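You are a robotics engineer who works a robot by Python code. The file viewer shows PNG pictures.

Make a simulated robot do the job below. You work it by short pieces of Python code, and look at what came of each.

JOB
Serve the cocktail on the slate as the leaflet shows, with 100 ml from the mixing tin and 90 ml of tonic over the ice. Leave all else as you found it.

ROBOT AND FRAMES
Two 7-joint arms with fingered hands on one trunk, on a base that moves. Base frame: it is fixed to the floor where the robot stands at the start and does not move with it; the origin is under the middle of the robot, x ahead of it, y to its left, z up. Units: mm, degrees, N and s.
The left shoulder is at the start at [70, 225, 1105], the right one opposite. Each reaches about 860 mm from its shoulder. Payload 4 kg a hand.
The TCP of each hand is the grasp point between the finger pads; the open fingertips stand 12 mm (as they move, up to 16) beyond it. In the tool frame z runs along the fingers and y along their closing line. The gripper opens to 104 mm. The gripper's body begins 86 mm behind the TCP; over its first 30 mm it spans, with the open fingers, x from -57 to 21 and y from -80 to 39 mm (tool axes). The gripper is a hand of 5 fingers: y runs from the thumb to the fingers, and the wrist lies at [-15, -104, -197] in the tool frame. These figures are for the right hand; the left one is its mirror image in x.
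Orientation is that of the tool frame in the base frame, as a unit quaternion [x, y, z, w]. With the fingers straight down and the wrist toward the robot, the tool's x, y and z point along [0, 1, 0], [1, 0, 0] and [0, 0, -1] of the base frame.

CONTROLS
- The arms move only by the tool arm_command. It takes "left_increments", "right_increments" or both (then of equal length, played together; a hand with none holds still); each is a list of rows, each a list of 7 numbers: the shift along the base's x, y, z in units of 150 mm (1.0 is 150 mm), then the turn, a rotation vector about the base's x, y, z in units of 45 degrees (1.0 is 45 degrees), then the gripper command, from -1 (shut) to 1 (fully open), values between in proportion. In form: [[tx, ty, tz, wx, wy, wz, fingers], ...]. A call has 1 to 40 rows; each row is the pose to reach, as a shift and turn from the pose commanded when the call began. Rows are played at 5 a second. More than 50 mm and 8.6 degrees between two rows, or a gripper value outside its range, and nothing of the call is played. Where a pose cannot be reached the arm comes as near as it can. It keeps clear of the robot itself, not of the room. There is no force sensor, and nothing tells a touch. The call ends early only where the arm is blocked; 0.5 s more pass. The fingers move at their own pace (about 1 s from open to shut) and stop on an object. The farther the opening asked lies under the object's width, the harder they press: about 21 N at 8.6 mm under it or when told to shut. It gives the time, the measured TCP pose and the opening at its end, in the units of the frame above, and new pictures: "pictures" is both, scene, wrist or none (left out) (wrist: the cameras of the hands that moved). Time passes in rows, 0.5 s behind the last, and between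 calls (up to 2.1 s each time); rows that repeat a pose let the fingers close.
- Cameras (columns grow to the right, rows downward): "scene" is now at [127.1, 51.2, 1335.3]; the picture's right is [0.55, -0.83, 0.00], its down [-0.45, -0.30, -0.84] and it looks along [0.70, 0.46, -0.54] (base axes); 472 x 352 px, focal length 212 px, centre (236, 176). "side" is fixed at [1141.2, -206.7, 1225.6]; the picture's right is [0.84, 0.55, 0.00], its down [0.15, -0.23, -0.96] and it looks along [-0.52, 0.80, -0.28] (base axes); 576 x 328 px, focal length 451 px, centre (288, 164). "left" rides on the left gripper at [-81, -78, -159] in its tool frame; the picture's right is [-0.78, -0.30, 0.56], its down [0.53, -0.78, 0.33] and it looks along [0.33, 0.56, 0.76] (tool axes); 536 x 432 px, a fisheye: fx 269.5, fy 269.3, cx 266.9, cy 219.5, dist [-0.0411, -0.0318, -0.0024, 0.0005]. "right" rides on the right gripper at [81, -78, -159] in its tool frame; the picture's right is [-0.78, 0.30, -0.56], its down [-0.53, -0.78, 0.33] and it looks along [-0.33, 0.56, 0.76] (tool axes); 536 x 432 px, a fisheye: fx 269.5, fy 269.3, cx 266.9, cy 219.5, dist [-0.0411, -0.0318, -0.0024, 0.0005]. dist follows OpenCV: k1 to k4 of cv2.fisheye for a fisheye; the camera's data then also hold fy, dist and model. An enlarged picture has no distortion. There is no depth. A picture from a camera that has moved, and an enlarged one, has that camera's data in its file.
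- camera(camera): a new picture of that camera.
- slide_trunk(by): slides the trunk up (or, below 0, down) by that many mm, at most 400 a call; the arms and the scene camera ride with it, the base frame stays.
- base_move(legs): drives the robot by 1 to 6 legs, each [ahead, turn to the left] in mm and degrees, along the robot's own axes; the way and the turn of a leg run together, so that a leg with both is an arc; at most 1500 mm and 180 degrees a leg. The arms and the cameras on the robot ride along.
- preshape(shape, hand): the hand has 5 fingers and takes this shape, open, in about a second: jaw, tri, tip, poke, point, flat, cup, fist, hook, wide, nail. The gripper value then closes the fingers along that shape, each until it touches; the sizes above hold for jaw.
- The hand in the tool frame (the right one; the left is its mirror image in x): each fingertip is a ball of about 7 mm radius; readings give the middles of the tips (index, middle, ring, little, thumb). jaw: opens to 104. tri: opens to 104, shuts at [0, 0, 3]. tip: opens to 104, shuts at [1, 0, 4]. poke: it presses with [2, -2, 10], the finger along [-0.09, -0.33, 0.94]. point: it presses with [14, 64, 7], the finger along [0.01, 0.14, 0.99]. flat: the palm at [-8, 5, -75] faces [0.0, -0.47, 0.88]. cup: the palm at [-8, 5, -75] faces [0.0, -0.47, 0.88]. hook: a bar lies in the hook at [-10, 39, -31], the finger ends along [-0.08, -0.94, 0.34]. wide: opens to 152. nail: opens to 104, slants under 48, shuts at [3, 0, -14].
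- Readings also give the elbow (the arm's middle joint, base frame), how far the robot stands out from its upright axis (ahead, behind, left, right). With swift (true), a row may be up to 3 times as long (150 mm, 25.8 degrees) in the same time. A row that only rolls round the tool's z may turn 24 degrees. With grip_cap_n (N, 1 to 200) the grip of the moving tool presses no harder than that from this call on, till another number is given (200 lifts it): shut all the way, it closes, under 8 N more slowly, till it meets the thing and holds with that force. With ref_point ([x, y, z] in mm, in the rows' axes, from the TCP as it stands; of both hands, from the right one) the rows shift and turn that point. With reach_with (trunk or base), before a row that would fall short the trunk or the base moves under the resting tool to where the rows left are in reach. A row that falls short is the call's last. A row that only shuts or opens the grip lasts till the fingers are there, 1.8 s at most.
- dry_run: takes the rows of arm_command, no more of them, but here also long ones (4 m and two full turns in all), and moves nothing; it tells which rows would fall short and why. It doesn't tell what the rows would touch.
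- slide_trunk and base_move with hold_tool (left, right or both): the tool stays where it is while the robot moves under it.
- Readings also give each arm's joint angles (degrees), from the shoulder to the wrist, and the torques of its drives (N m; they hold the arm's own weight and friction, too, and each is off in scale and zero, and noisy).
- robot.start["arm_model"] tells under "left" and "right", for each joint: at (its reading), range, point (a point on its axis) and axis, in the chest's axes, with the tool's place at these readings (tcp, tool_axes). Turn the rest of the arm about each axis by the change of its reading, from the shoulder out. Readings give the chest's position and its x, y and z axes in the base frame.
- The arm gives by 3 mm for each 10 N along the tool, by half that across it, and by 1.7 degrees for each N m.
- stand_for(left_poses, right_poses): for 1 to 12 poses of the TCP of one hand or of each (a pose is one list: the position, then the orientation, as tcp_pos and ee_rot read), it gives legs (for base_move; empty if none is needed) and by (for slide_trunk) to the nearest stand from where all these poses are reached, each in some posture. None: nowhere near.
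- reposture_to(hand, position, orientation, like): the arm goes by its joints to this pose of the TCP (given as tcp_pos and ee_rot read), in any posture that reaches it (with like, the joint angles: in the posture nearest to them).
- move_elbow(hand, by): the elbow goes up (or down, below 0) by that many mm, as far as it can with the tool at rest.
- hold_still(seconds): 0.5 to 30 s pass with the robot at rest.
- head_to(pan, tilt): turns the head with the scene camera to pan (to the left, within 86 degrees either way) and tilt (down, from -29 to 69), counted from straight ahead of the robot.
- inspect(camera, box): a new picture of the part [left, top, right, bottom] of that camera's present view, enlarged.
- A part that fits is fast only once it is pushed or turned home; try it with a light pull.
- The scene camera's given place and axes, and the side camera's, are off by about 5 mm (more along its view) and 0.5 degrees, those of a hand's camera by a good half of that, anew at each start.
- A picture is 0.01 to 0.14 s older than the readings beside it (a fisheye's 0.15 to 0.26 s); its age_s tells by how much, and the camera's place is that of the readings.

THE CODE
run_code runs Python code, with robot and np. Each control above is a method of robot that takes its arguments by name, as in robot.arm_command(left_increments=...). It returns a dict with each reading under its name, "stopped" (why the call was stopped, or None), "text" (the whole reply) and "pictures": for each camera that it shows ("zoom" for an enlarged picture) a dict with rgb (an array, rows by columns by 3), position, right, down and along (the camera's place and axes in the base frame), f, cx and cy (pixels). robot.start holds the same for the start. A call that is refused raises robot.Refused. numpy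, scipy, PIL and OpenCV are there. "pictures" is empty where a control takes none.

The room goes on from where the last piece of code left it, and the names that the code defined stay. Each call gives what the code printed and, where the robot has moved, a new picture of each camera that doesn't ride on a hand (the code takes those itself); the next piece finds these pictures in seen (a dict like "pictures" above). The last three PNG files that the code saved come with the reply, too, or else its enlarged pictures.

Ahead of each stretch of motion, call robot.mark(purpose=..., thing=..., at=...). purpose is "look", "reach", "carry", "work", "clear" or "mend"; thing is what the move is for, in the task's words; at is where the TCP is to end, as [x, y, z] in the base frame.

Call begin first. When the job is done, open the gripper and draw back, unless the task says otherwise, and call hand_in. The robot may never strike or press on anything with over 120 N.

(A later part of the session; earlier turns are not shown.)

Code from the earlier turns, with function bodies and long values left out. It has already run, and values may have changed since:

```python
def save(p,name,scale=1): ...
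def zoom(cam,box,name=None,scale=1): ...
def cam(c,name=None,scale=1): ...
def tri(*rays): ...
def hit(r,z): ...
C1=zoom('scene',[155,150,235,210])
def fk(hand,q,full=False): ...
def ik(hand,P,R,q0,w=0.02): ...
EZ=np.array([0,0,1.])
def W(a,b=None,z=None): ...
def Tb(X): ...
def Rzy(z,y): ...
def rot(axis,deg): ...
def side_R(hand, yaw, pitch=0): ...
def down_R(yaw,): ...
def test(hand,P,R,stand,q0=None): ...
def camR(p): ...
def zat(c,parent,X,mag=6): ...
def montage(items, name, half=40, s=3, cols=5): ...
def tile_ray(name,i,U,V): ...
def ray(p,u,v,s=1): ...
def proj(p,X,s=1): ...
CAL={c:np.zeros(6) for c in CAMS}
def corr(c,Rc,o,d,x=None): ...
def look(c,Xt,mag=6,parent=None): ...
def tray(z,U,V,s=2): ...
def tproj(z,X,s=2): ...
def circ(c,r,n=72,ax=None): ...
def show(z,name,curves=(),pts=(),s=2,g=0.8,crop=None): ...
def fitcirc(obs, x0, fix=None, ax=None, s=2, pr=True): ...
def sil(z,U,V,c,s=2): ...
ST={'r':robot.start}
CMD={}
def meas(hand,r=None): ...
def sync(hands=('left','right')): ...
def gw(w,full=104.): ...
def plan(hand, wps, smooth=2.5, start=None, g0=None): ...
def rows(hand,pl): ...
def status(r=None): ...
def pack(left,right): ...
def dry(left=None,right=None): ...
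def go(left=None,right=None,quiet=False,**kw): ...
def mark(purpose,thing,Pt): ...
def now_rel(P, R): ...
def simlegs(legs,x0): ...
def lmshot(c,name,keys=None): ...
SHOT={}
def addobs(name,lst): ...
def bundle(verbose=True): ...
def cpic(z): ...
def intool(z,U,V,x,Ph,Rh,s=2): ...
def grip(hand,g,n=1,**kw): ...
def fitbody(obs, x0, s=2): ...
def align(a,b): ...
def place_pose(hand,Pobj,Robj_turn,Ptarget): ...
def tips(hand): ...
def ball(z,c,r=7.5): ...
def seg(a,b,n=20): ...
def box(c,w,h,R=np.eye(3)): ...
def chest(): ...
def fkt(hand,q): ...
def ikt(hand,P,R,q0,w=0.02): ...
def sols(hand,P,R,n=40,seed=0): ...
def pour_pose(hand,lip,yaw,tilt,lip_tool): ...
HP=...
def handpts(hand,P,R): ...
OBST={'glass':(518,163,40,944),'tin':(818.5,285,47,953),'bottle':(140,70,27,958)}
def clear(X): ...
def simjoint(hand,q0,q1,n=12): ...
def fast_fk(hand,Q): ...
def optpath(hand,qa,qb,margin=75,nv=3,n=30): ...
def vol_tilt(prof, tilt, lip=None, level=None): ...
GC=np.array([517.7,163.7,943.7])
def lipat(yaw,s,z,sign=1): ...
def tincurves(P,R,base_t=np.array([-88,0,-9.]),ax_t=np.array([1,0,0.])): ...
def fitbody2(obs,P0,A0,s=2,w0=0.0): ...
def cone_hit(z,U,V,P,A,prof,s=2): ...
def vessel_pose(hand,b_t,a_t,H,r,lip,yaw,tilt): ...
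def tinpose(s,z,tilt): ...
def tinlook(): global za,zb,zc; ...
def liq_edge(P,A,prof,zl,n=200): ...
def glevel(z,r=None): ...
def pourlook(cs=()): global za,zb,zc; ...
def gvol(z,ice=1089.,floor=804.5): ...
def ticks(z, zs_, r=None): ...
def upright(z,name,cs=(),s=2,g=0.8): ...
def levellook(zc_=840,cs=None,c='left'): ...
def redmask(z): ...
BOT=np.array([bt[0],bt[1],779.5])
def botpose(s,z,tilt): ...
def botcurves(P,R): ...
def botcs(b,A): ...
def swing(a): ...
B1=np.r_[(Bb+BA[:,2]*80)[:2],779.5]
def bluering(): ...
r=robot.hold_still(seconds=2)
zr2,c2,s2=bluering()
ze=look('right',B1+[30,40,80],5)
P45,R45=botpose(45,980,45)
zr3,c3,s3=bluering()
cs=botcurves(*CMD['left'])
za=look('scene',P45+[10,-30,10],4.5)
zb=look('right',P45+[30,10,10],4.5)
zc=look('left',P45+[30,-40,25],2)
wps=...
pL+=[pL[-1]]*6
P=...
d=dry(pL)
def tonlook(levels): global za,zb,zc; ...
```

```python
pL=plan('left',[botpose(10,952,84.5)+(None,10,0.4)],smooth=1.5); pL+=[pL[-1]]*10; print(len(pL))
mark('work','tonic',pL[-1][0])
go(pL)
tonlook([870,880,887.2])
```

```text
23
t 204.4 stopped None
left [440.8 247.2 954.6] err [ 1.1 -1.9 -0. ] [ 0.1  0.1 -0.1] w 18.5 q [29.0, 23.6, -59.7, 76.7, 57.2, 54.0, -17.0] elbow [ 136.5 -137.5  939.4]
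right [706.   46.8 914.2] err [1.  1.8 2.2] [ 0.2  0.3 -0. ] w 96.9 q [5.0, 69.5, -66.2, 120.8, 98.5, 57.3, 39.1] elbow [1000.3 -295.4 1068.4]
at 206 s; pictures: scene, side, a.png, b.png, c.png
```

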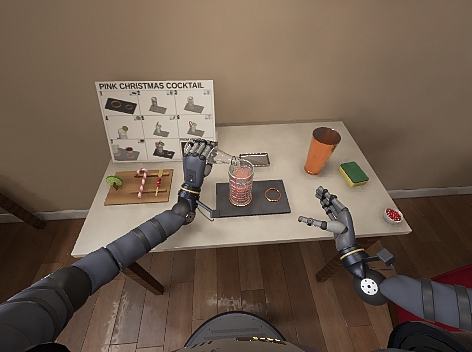

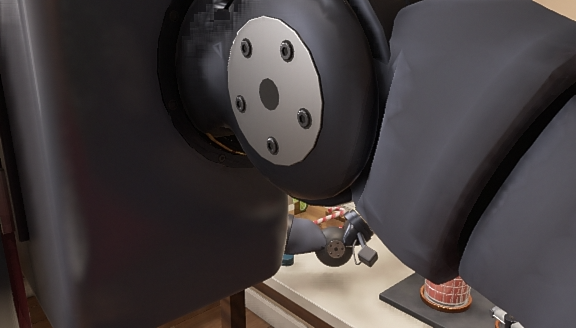

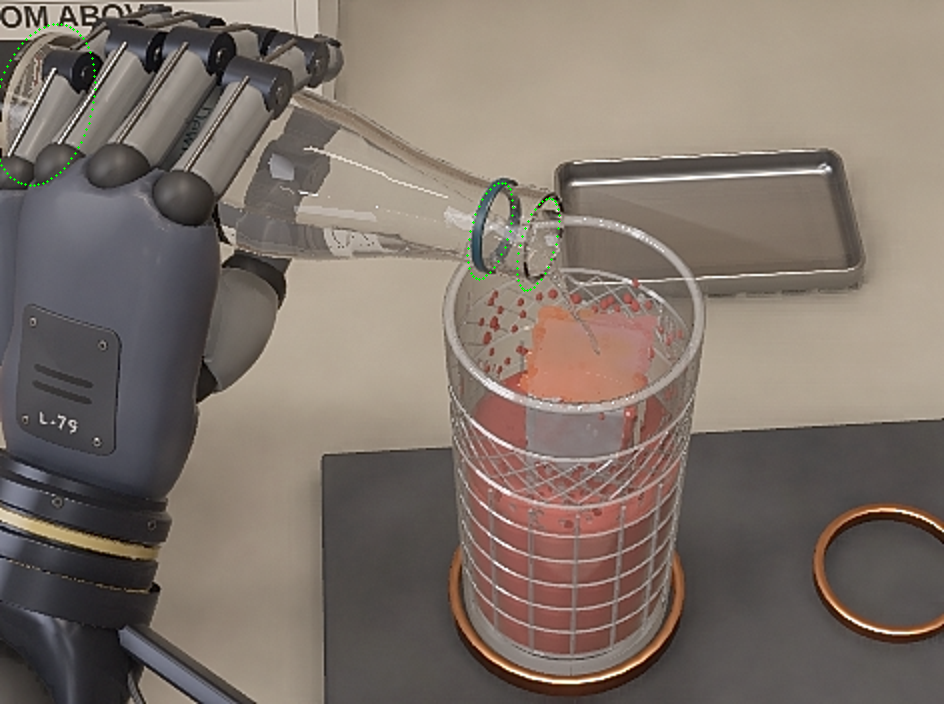

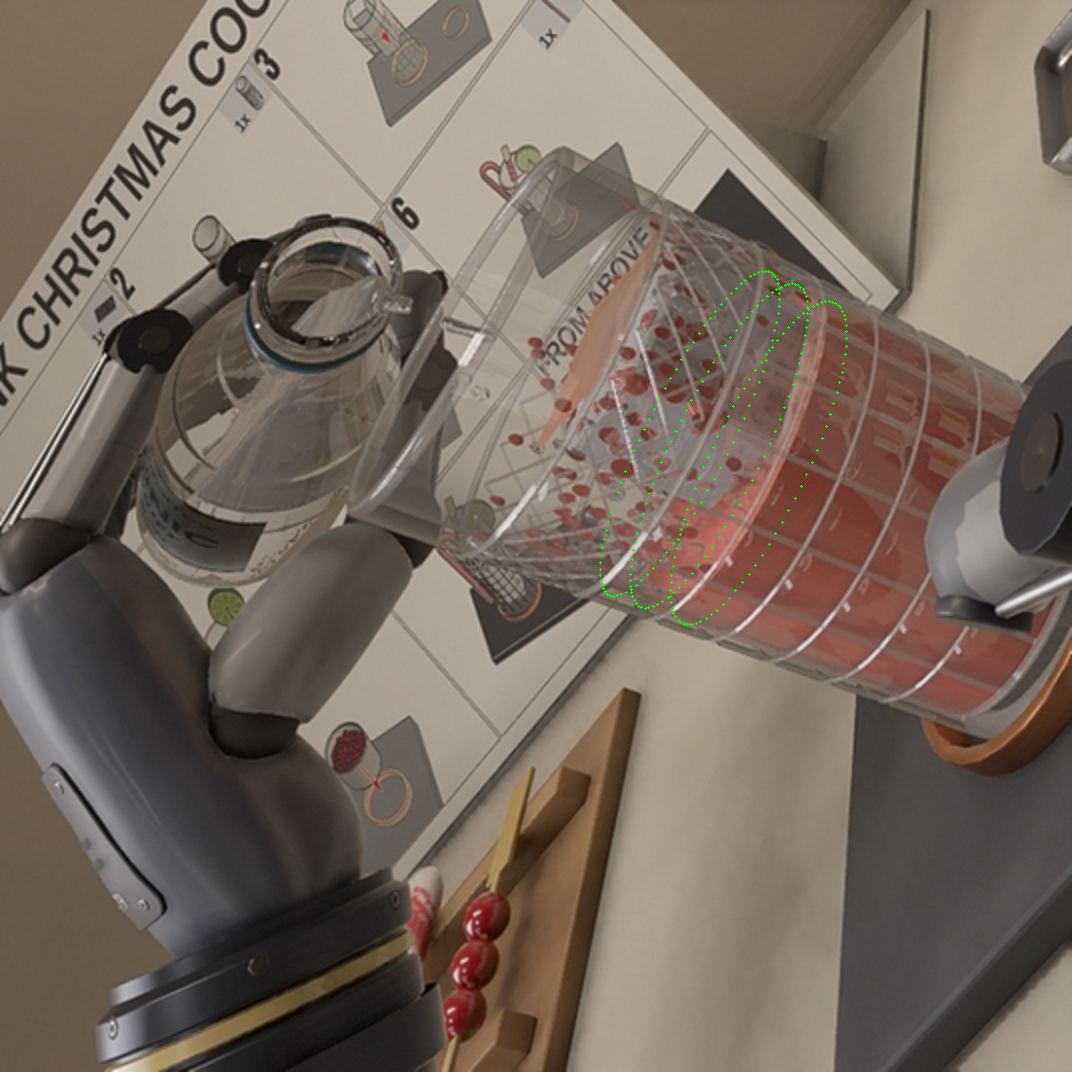

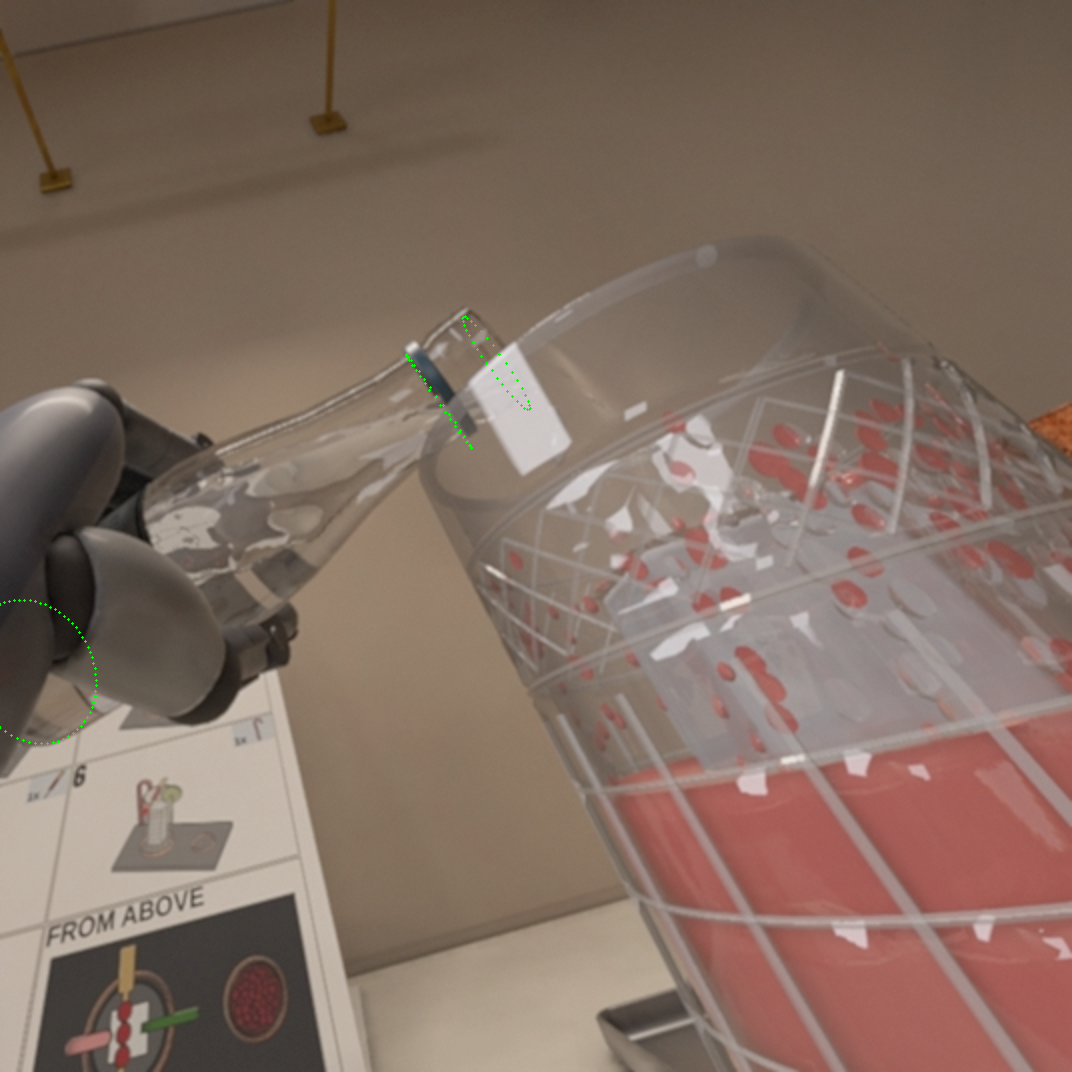

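```python
def rout(z): return 35.5+(z-793.7)*3.4/148
for pts,z0 in (([(880,540),(815,630),(918,430)],850),([(835,510),(765,605),(868,400)],864),([(775,480),(705,580),(818,380)],878),([(705,445),(630,555),(760,335)],894)):
    fitcirc([(zb,pts)],[GC[0],GC[1],z0-1.5,rout(z0)],fix=[0,1,3])
zl=look('left',[GC[0]-10,GC[1]-25,884],3); show(zl,'a',[circ([GC[0],GC[1],h],rout(h),120) for h in (878.8,894.1)])
zb=look('right',[GC[0],GC[1],880],6); show(zb,'b')
```

```text
[517.7 163.7 850.5  36.8] rms px 2.5
[517.7 163.7 863.2  37.1] rms px 4.1
[517.7 163.7 876.9  37.4] rms px 4.0
[517.7 163.7 892.9  37.8] rms px 5.7
at 209 s; pictures: a.png, b.png
```

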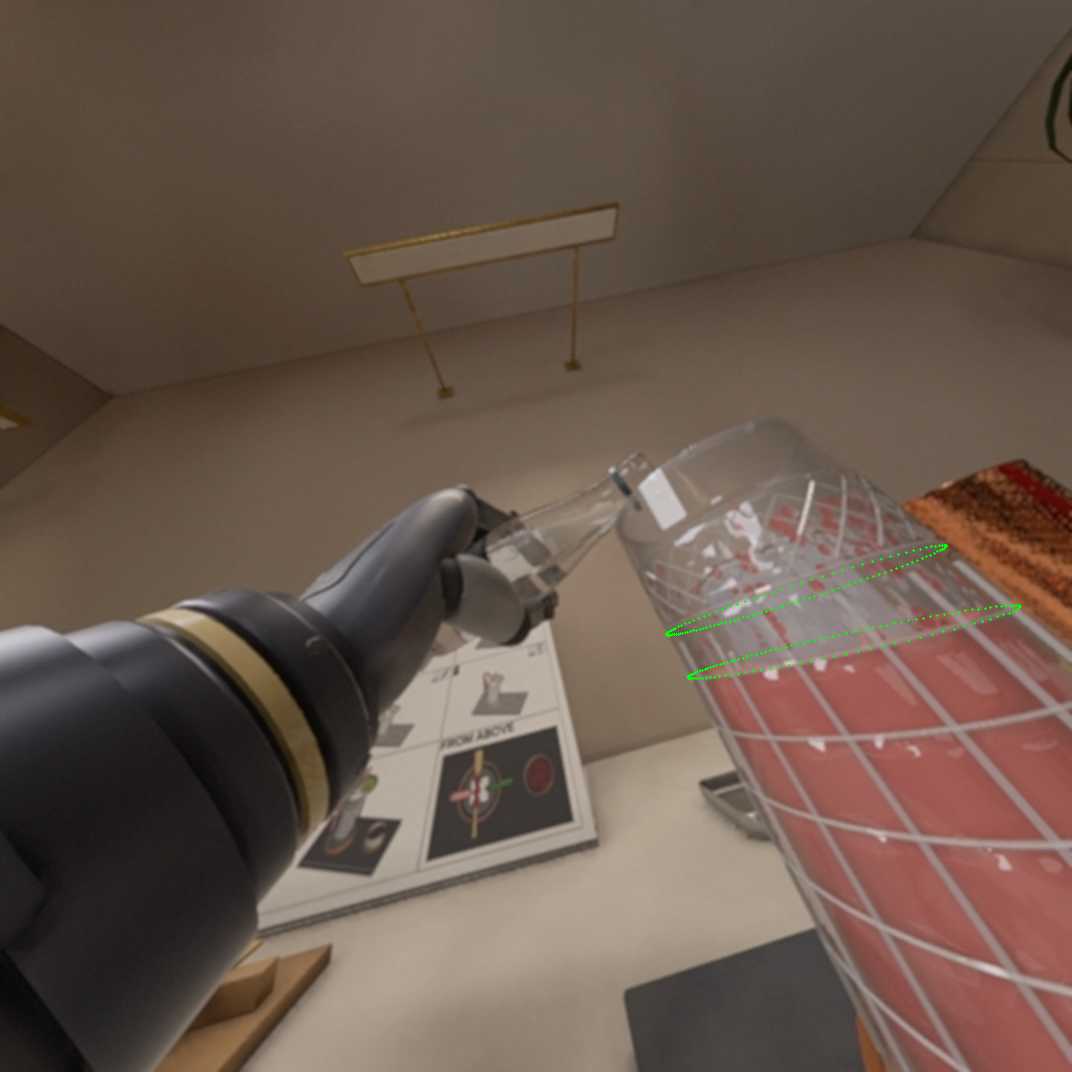

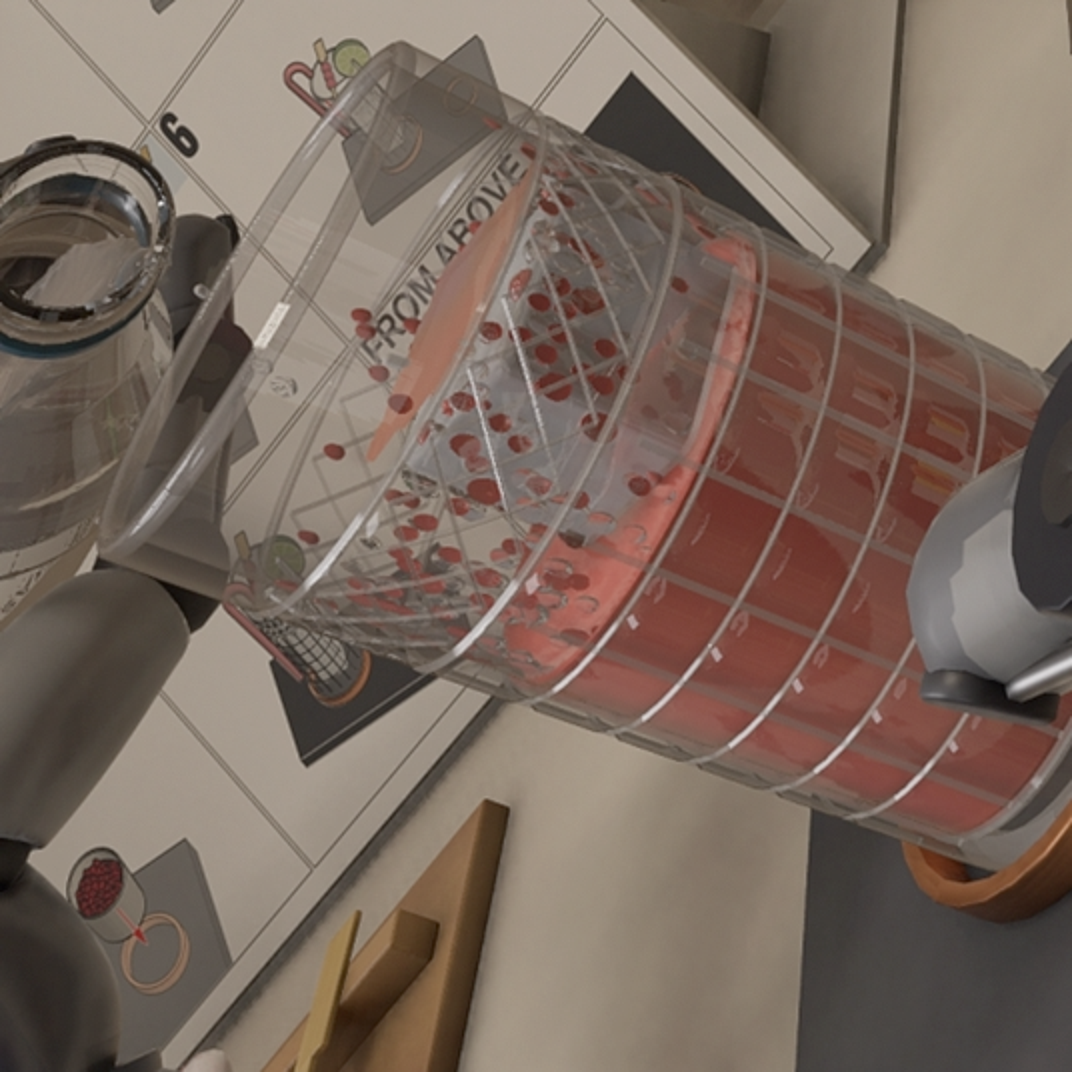

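```python
pL=plan('left',[botpose(10,951.7,86.2)+(None,10,0.35)],smooth=1); pL+=[pL[-1]]*16; print(len(pL))
go(pL)
zb=look('right',[GC[0],GC[1],880],6); show(zb,'a'); show(zb,'b',[glevel(h,35.2) for h in (880,886.5)])
zc=look('left',GC+[-35,10,-20],1.8); show(zc,'c')
```

```text
22
t 215.5 stopped None
left [440.  247.8 957.7] err [ 0.2 -1.3  0.4] [ 0.   0.  -0.1] w 18.1 q [29.4, 24.1, -59.7, 77.1, 56.5, 53.5, -17.6] elbow [ 131.8 -136.9  942.4]
right [706.   46.8 914.2] err [1.  1.8 2.2] [ 0.2  0.3 -0. ] w 96.9 q [5.0, 69.5, -66.2, 120.8, 98.5, 57.3, 39.1] elbow [1000.3 -295.4 1068.4]
at 217 s; pictures: scene, side, a.png, b.png, c.png
```

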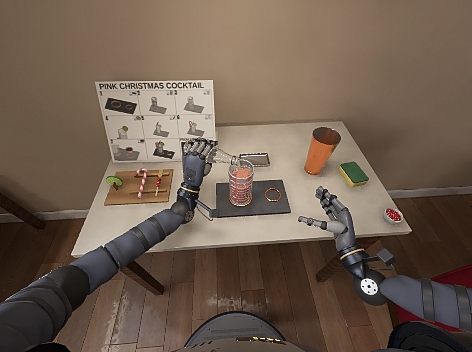

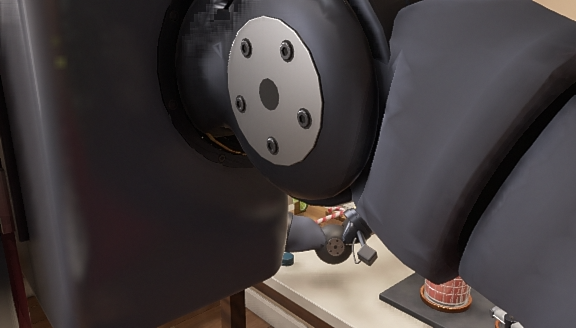

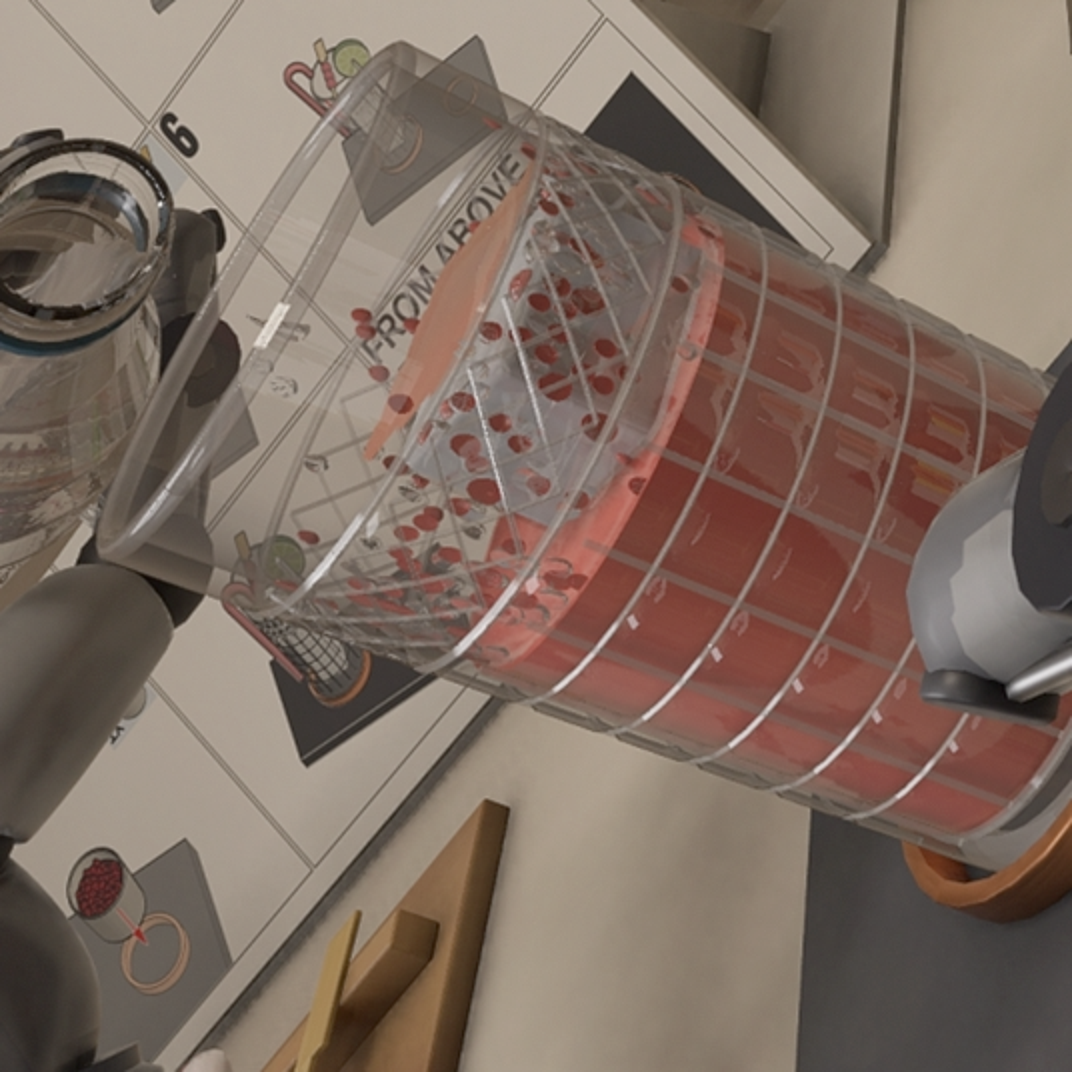

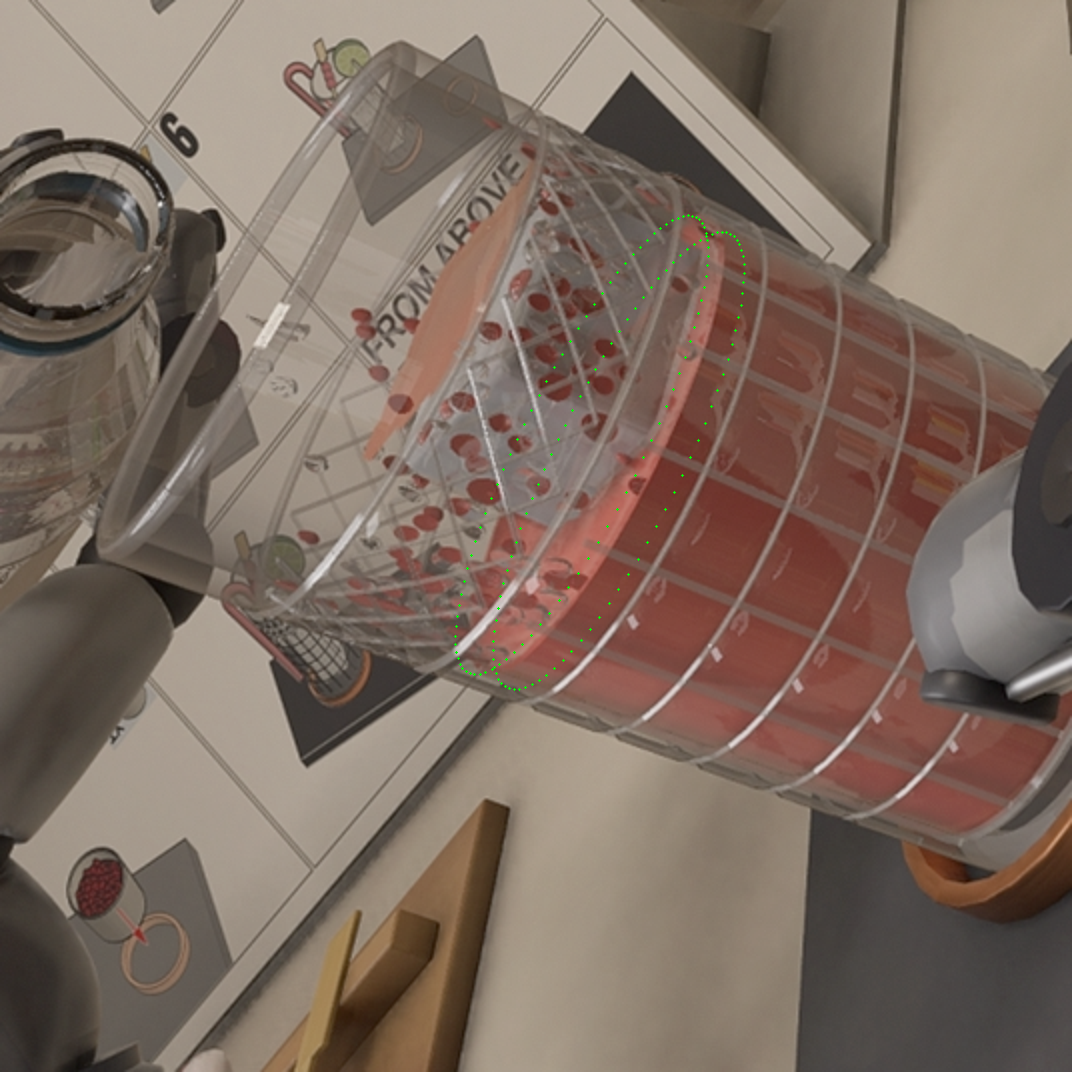

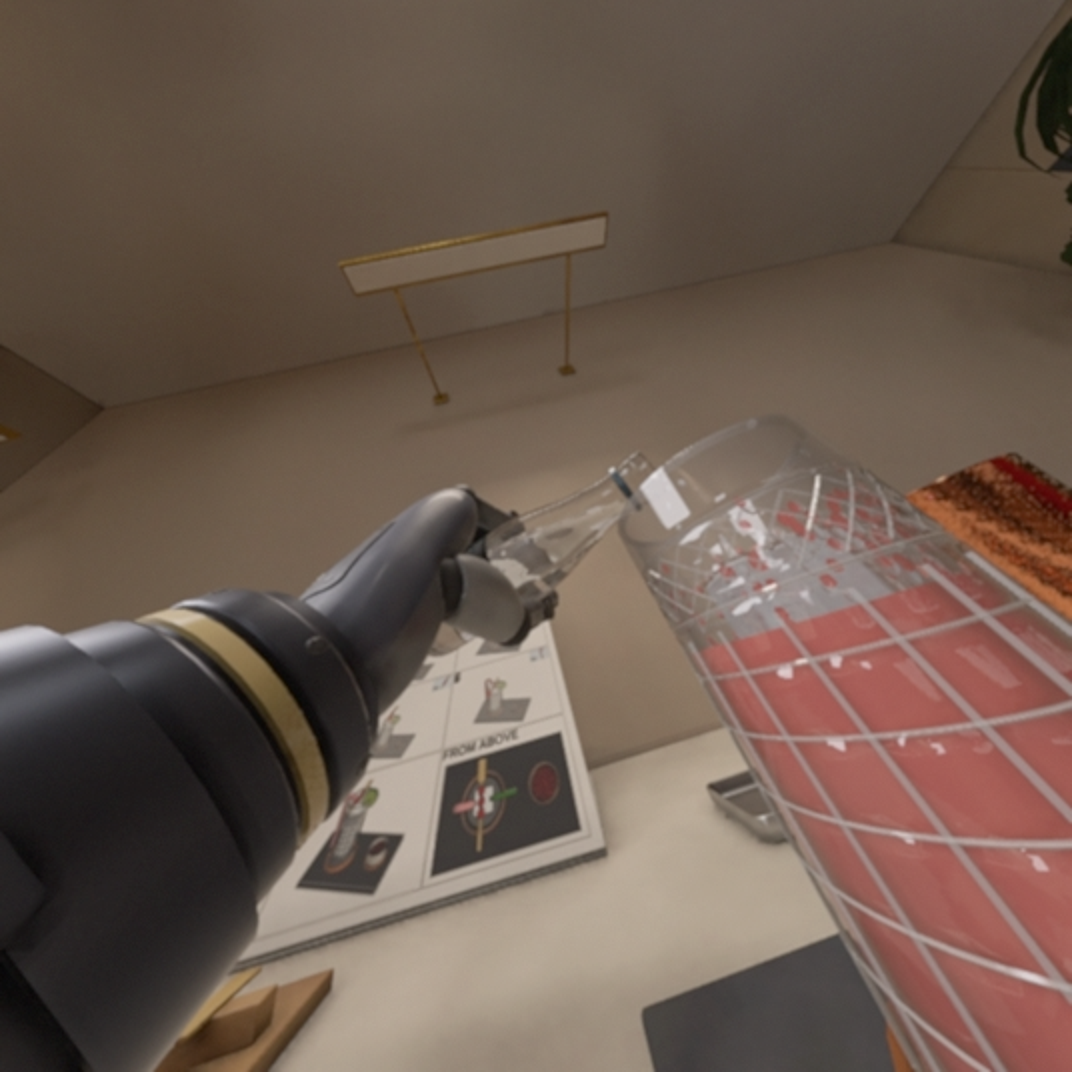

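```python
def cyl_az(z,U,V,c,r=26.):
    o,d=tray(z,U,V); oc=o[:2]-np.array(c[:2]); A=d[:2]@d[:2]; B=oc@d[:2]; t=(-B-np.sqrt(B*B-A*(oc@oc-r*r)))/A; X=o+t*d
    return round(float(np.degrees(np.arctan2(X[1]-c[1],X[0]-c[0])))),round(float(X[2]),1)
print('label edge at start',cyl_az(C1,625,593,BOT),cyl_az(C1,617,453,BOT))
bot_b=np.array([78.7,0.5,-35.]); bot_a=np.array([-1,0.015,0.005]); bot_a/=np.linalg.norm(bot_a)
Rn=side_R('left',-62); Rb2=align(Rn@bot_a,EZ)@Rn; Pb2=BOT-Rb2@bot_b
mark('carry','tonic',Pb2)
wps=[botpose(11,956,77)+(None,12,4),botpose(18,966,62)+(None,16,5),botpose(45,982,45)+(None,22,5.5),
     (np.array([300,175,912.]),rot([0,0,1],-42)@rot([0,1,0],14)@side_R('left',0),None,28,6),(Pb2+[14,8,38],Rb2,None,26,6),(Pb2+[0,0,8],None,None,12)]
pL=plan('left',wps,smooth=3); print(len(pL))
for P,R,g in pL[::2]:
    b=P+R@bot_b; a=R@bot_a; print(P,'base',b,'lowest',round(b[2]-26*np.sqrt(max(0,1-a[2]**2))),'wrist',handpts('left',P,R)[6])
d=dry(pL)
if 'short' not in d['text']: go(pL)
cs=botcs(BOT+[0,0,8],np.eye(3))
za=look('scene',BOT+[0,0,100],5); za['shot']='m3scene'; show(za,'a',cs)
zb=look('side',BOT+[0,0,60],6); show(zb,'b',cs)
zc=look('left',BOT+[0,0,110],1.8); show(zc,'c',cs)
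```

```text
label edge at start (-130, 806.3) (-127, 864.0)
26
[439.8 249.1 956.2] base [354.3 258.  950.5] lowest 925 wrist [335.4  81.9 851.3]
[439.4 249.  949.3] base [354.7 257.8 936.7] lowest 911 wrist [342.6  77.5 844.1]
[438.9 249.1 939. ] base [356.7 256.7 914.6] lowest 890 wrist [355.8  69.8 835.2]
[436.8 250.3 930. ] base [359.2 255.2 893.1] lowest 870 wrist [368.9  62.2 830.9]
[429.9 252.5 923.4] base [359.1 253.6 874.5] lowest 854 wrist [376.5  55.7 832.5]
[405.  240.9 919. ] base [342.5 238.5 859.7] lowest 843 wrist [358.1  36.9 841.1]
[362.7 214.5 916. ] base [309.8 208.8 848.3] lowest 836 wrist [312.9   5.9 854.1]
[319.2 186.9 913.1] base [276.2 176.8 839.2] lowest 831 wrist [262.4 -23.9 866.6]
[277.2 158.6 908.8] base [240.4 145.7 832. ] lowest 827 wrist [203.8 -49.5 874.6]
[236.6 129.5 903.3] base [202.3 115.9 825.5] lowest 823 wrist [139.8 -70.  877.7]
[199.3 102.9 896.2] base [167.1  88.6 817.6] lowest 817 wrist [ 82.  -86.1 876.7]
[178.7  89.1 881.2] base [147.4  74.3 802.3] lowest 802 wrist [ 53.6 -95.  863.6]
[172.6  85.6 868.3] base [141.3  70.8 789.5] lowest 789 wrist [ 47.4 -98.5 850.8]
every row is in reach
left fingertips at the last pose, as now bent (base frame): [[643.0, 525.0, 874.0], [645.0, 516.0, 856.0], [641.0, 521.0, 840.0], [627.0, 533.0, 826.0], [649.0, 497.0, 868.0]]
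t 222.9 stopped None
left [171.   83.5 868. ] err [-0.7 -1.6  1.6] [ 0.2 -0.2  0.2] w 18.1 q [-1.9, 70.0, -51.7, 97.1, 64.9, 46.9, 80.6] elbow [ -55.2 -284.3 1078.1]
right [706.   47.1 914.8] err [1.  2.1 2.8] [ 0.3  0.3 -0. ] w 96.9 q [5.1, 69.6, -66.2, 120.8, 98.6, 57.2, 39.1] elbow [1000.3 -295.4 1068.4]
at 224 s; pictures: scene, side, a.png, b.png, c.png
```

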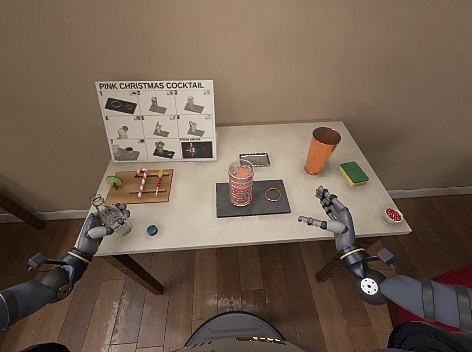

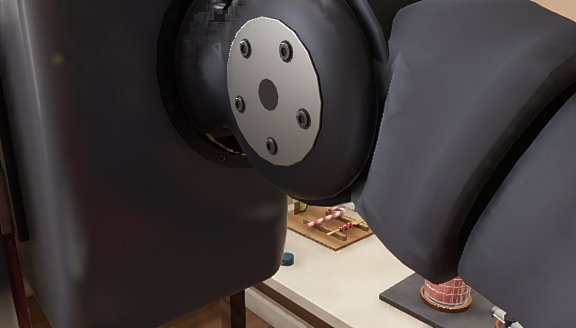

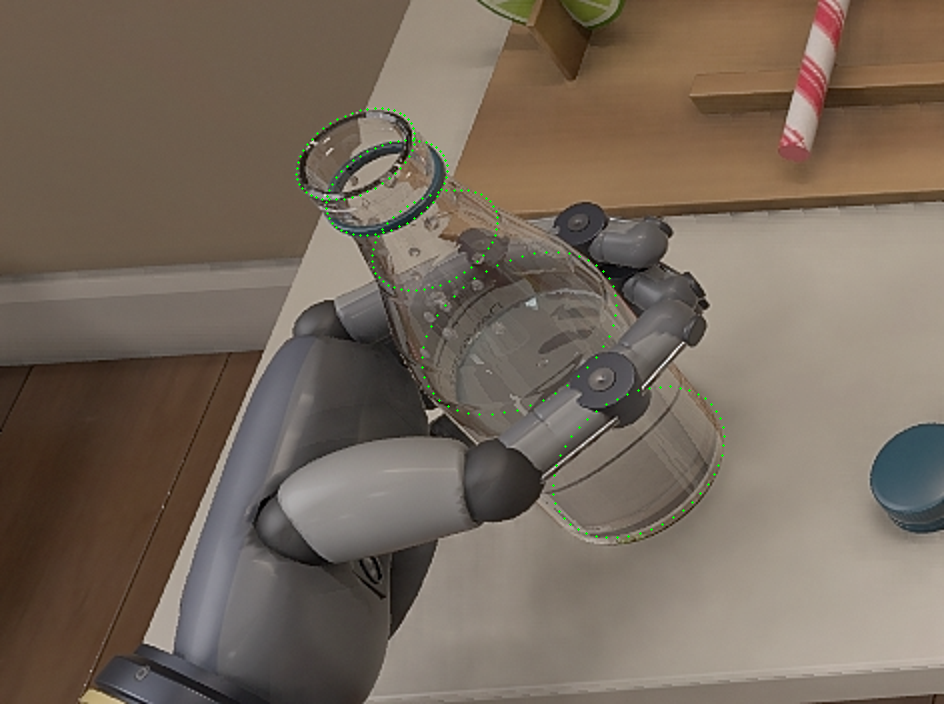

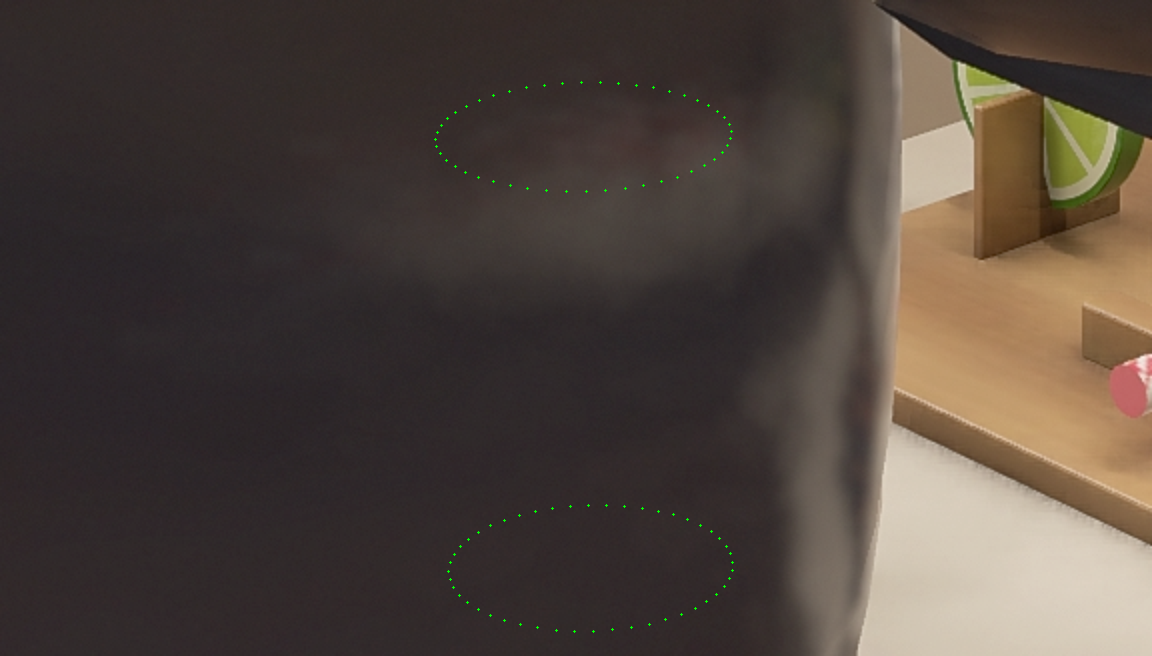

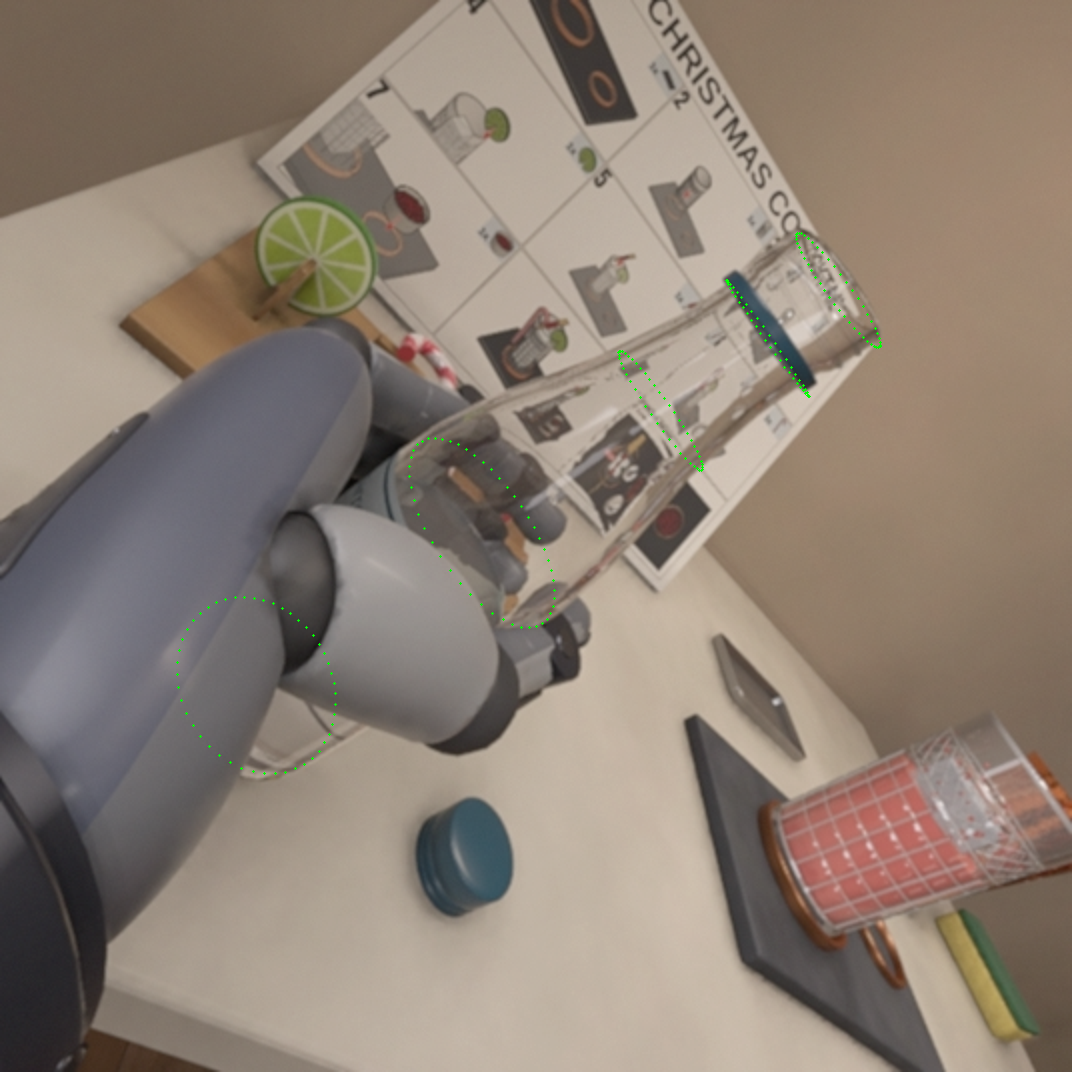

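```python
go(plan('left',[(Pb2+[0,0,0.2],None,None,4)],smooth=1),quiet=True)
P,R=CMD['left']; dz=Rn[:,2]
Pcl=P-100*dz+[0,0,22]
mark('clear','tonic',Pcl)
pL=[(P,R,gw(40)),(P,R,1.0)]+plan('left',[(P-55*dz+[0,0,3],None,1,18),(Pcl,None,1,22)],g0=1.0,smooth=2)
d=dry(pL)
if 'short' not in d['text']: go(pL)
cs=botcs(BOT,np.eye(3))
za=look('scene',BOT+[0,0,100],6); za['shot']='m3scene'; show(za,'a',cs[:1]+cs[-1:])
zb=look('right',BOT+[0,0,90],6); 
if zb is not None: show(zb,'b')
zc=look('left',BOT+[0,0,100],2.4); show(zc,'c')
```

```text
every row is in reach
left fingertips at the last pose, as now bent (base frame): [[546.0, 503.0, 888.0], [548.0, 494.0, 871.0], [544.0, 499.0, 855.0], [530.0, 511.0, 840.0], [551.0, 475.0, 882.0]]
t 235.3 stopped None
left [ 83.   36.4 881.1] err [-0.4 -1.8  0.5] [-0.   0.   0.1] w 98.9 q [-9.0, 81.0, -53.5, 92.5, 63.0, 61.3, 91.4] elbow [ -79.2 -292.  1136.4]
right [706.   46.8 914.8] err [1.  1.8 2.8] [ 0.3  0.3 -0. ] w 96.9 q [5.1, 69.6, -66.2, 120.8, 98.6, 57.2, 39.1] elbow [1000.3 -295.4 1068.4]
at 236 s; pictures: scene, side, a.png, c.png
```

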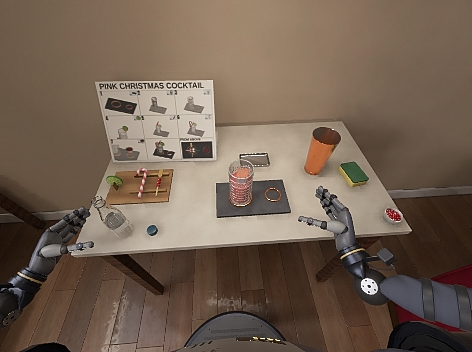

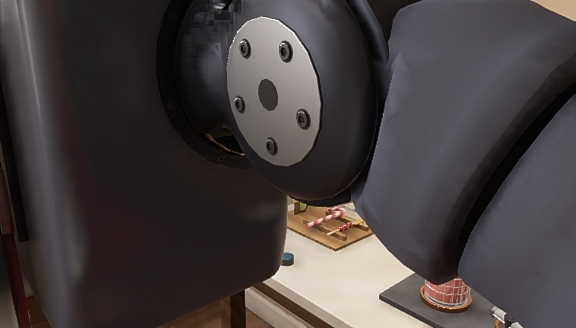

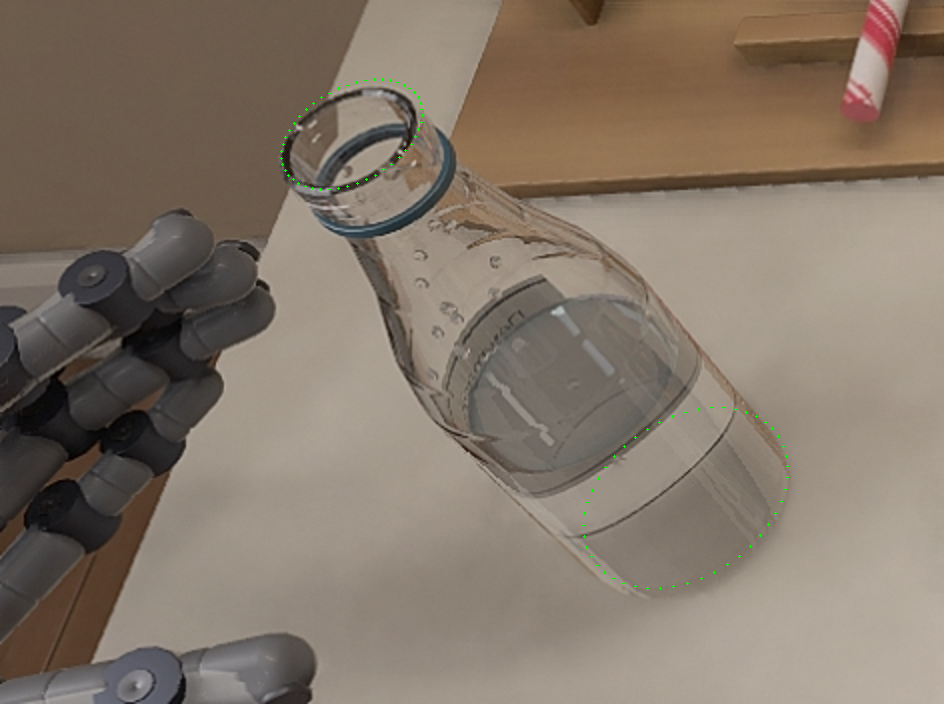

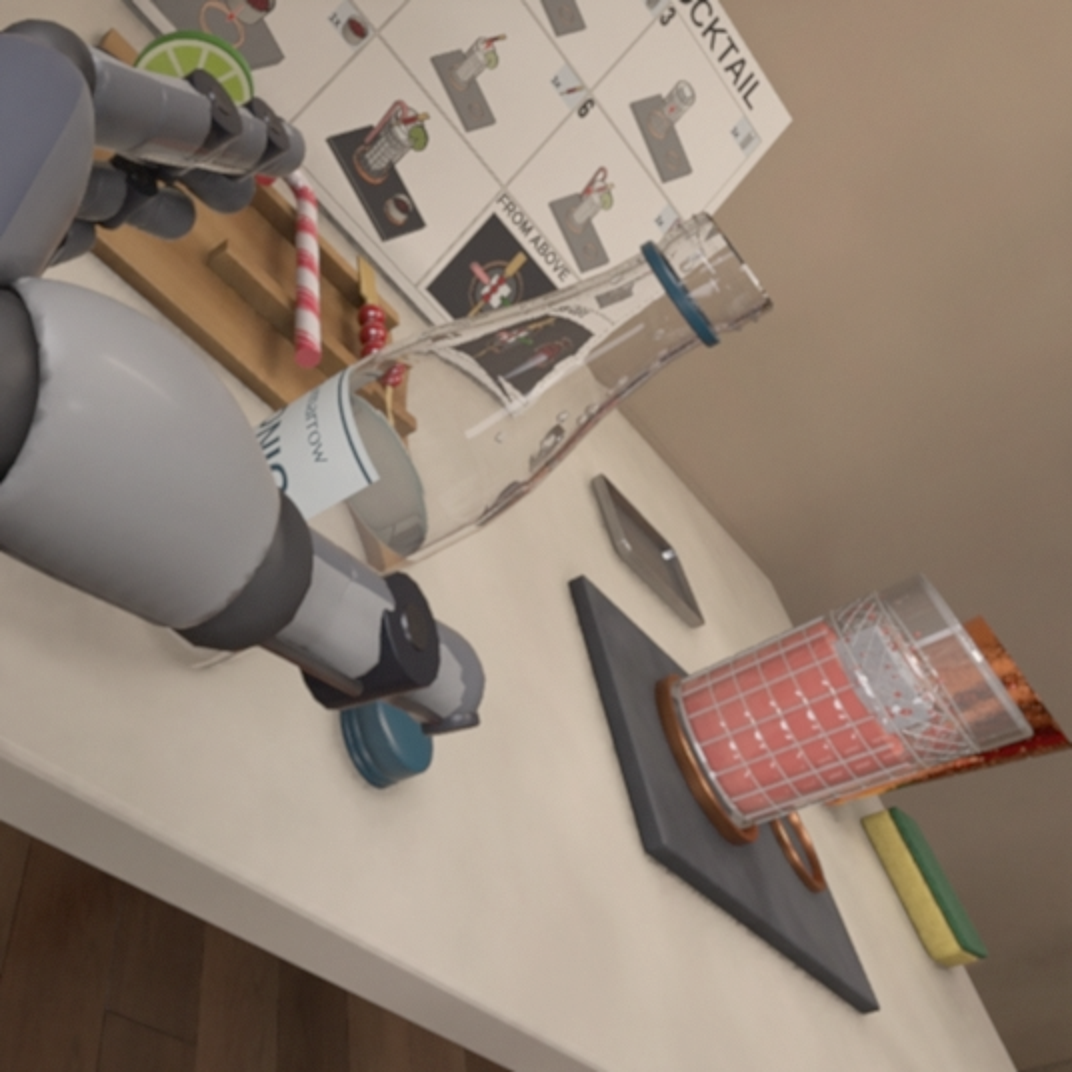

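```python
status()
```

```text
t 235.3 stopped None
left [ 83.   36.4 881.1] err [-0.4 -1.8  0.5] [-0.   0.   0.1] w 98.9 q [-9.0, 81.0, -53.5, 92.5, 63.0, 61.3, 91.4] elbow [ -79.2 -292.  1136.4]
right [706.   46.8 914.8] err [1.  1.8 2.8] [ 0.3  0.3 -0. ] w 96.9 q [5.1, 69.6, -66.2, 120.8, 98.6, 57.2, 39.1] elbow [1000.3 -295.4 1068.4]
at 236 s; pictures: none, as the robot has not moved
```

```python
print(CAL); print(SHOT.keys()); print(OBST); print(HP)
sc=cam('scene'); sc['shot']='m3scene'; show(sc,'a')
cl=cam('left'); show(cl,'b')
sd=cam('side'); show(sd,'c')
```

```text
{'scene': array([-2.2,  0.8, -8.5, -0.5, -0.1, -0.1]), 'side': array([-1.6,  1. ,  0.8, -0.1,  0.1,  0. ]), 'left': array([-0.2, -0.4,  3.9, -0.2, -0.2,  0.2]), 'right': array([-0.2, -0. ,  1.6, -0.1, -0.1,  0.2])}
dict_keys(['m0left', 'm0right', 'm0scene', 'm0side', 'm1scene', 'm2right', 'm2scene', 'm3left', 'm3right', 'm3scene'])
{'glass': (518, 163, 40, 944), 'tin': (818.5, 285, 47, 953), 'bottle': (np.float64(140.3287533095023), np.float64(70.29417682378175), 26, 958)}
[[   6.   60.   10.]
 [ -28.   62.    8.]
 [ -45.   60.  -12.]
 [   0.  -62.   10.]
 [  81.  -78. -159.]
 [ 100.  -95. -175.]
 [ -15. -104. -197.]
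 [   0.   30.  -80.]
 [ -57.    0. -100.]
 [   0.    0.    0.]]
at 239 s; pictures: a.png, b.png, c.png
```

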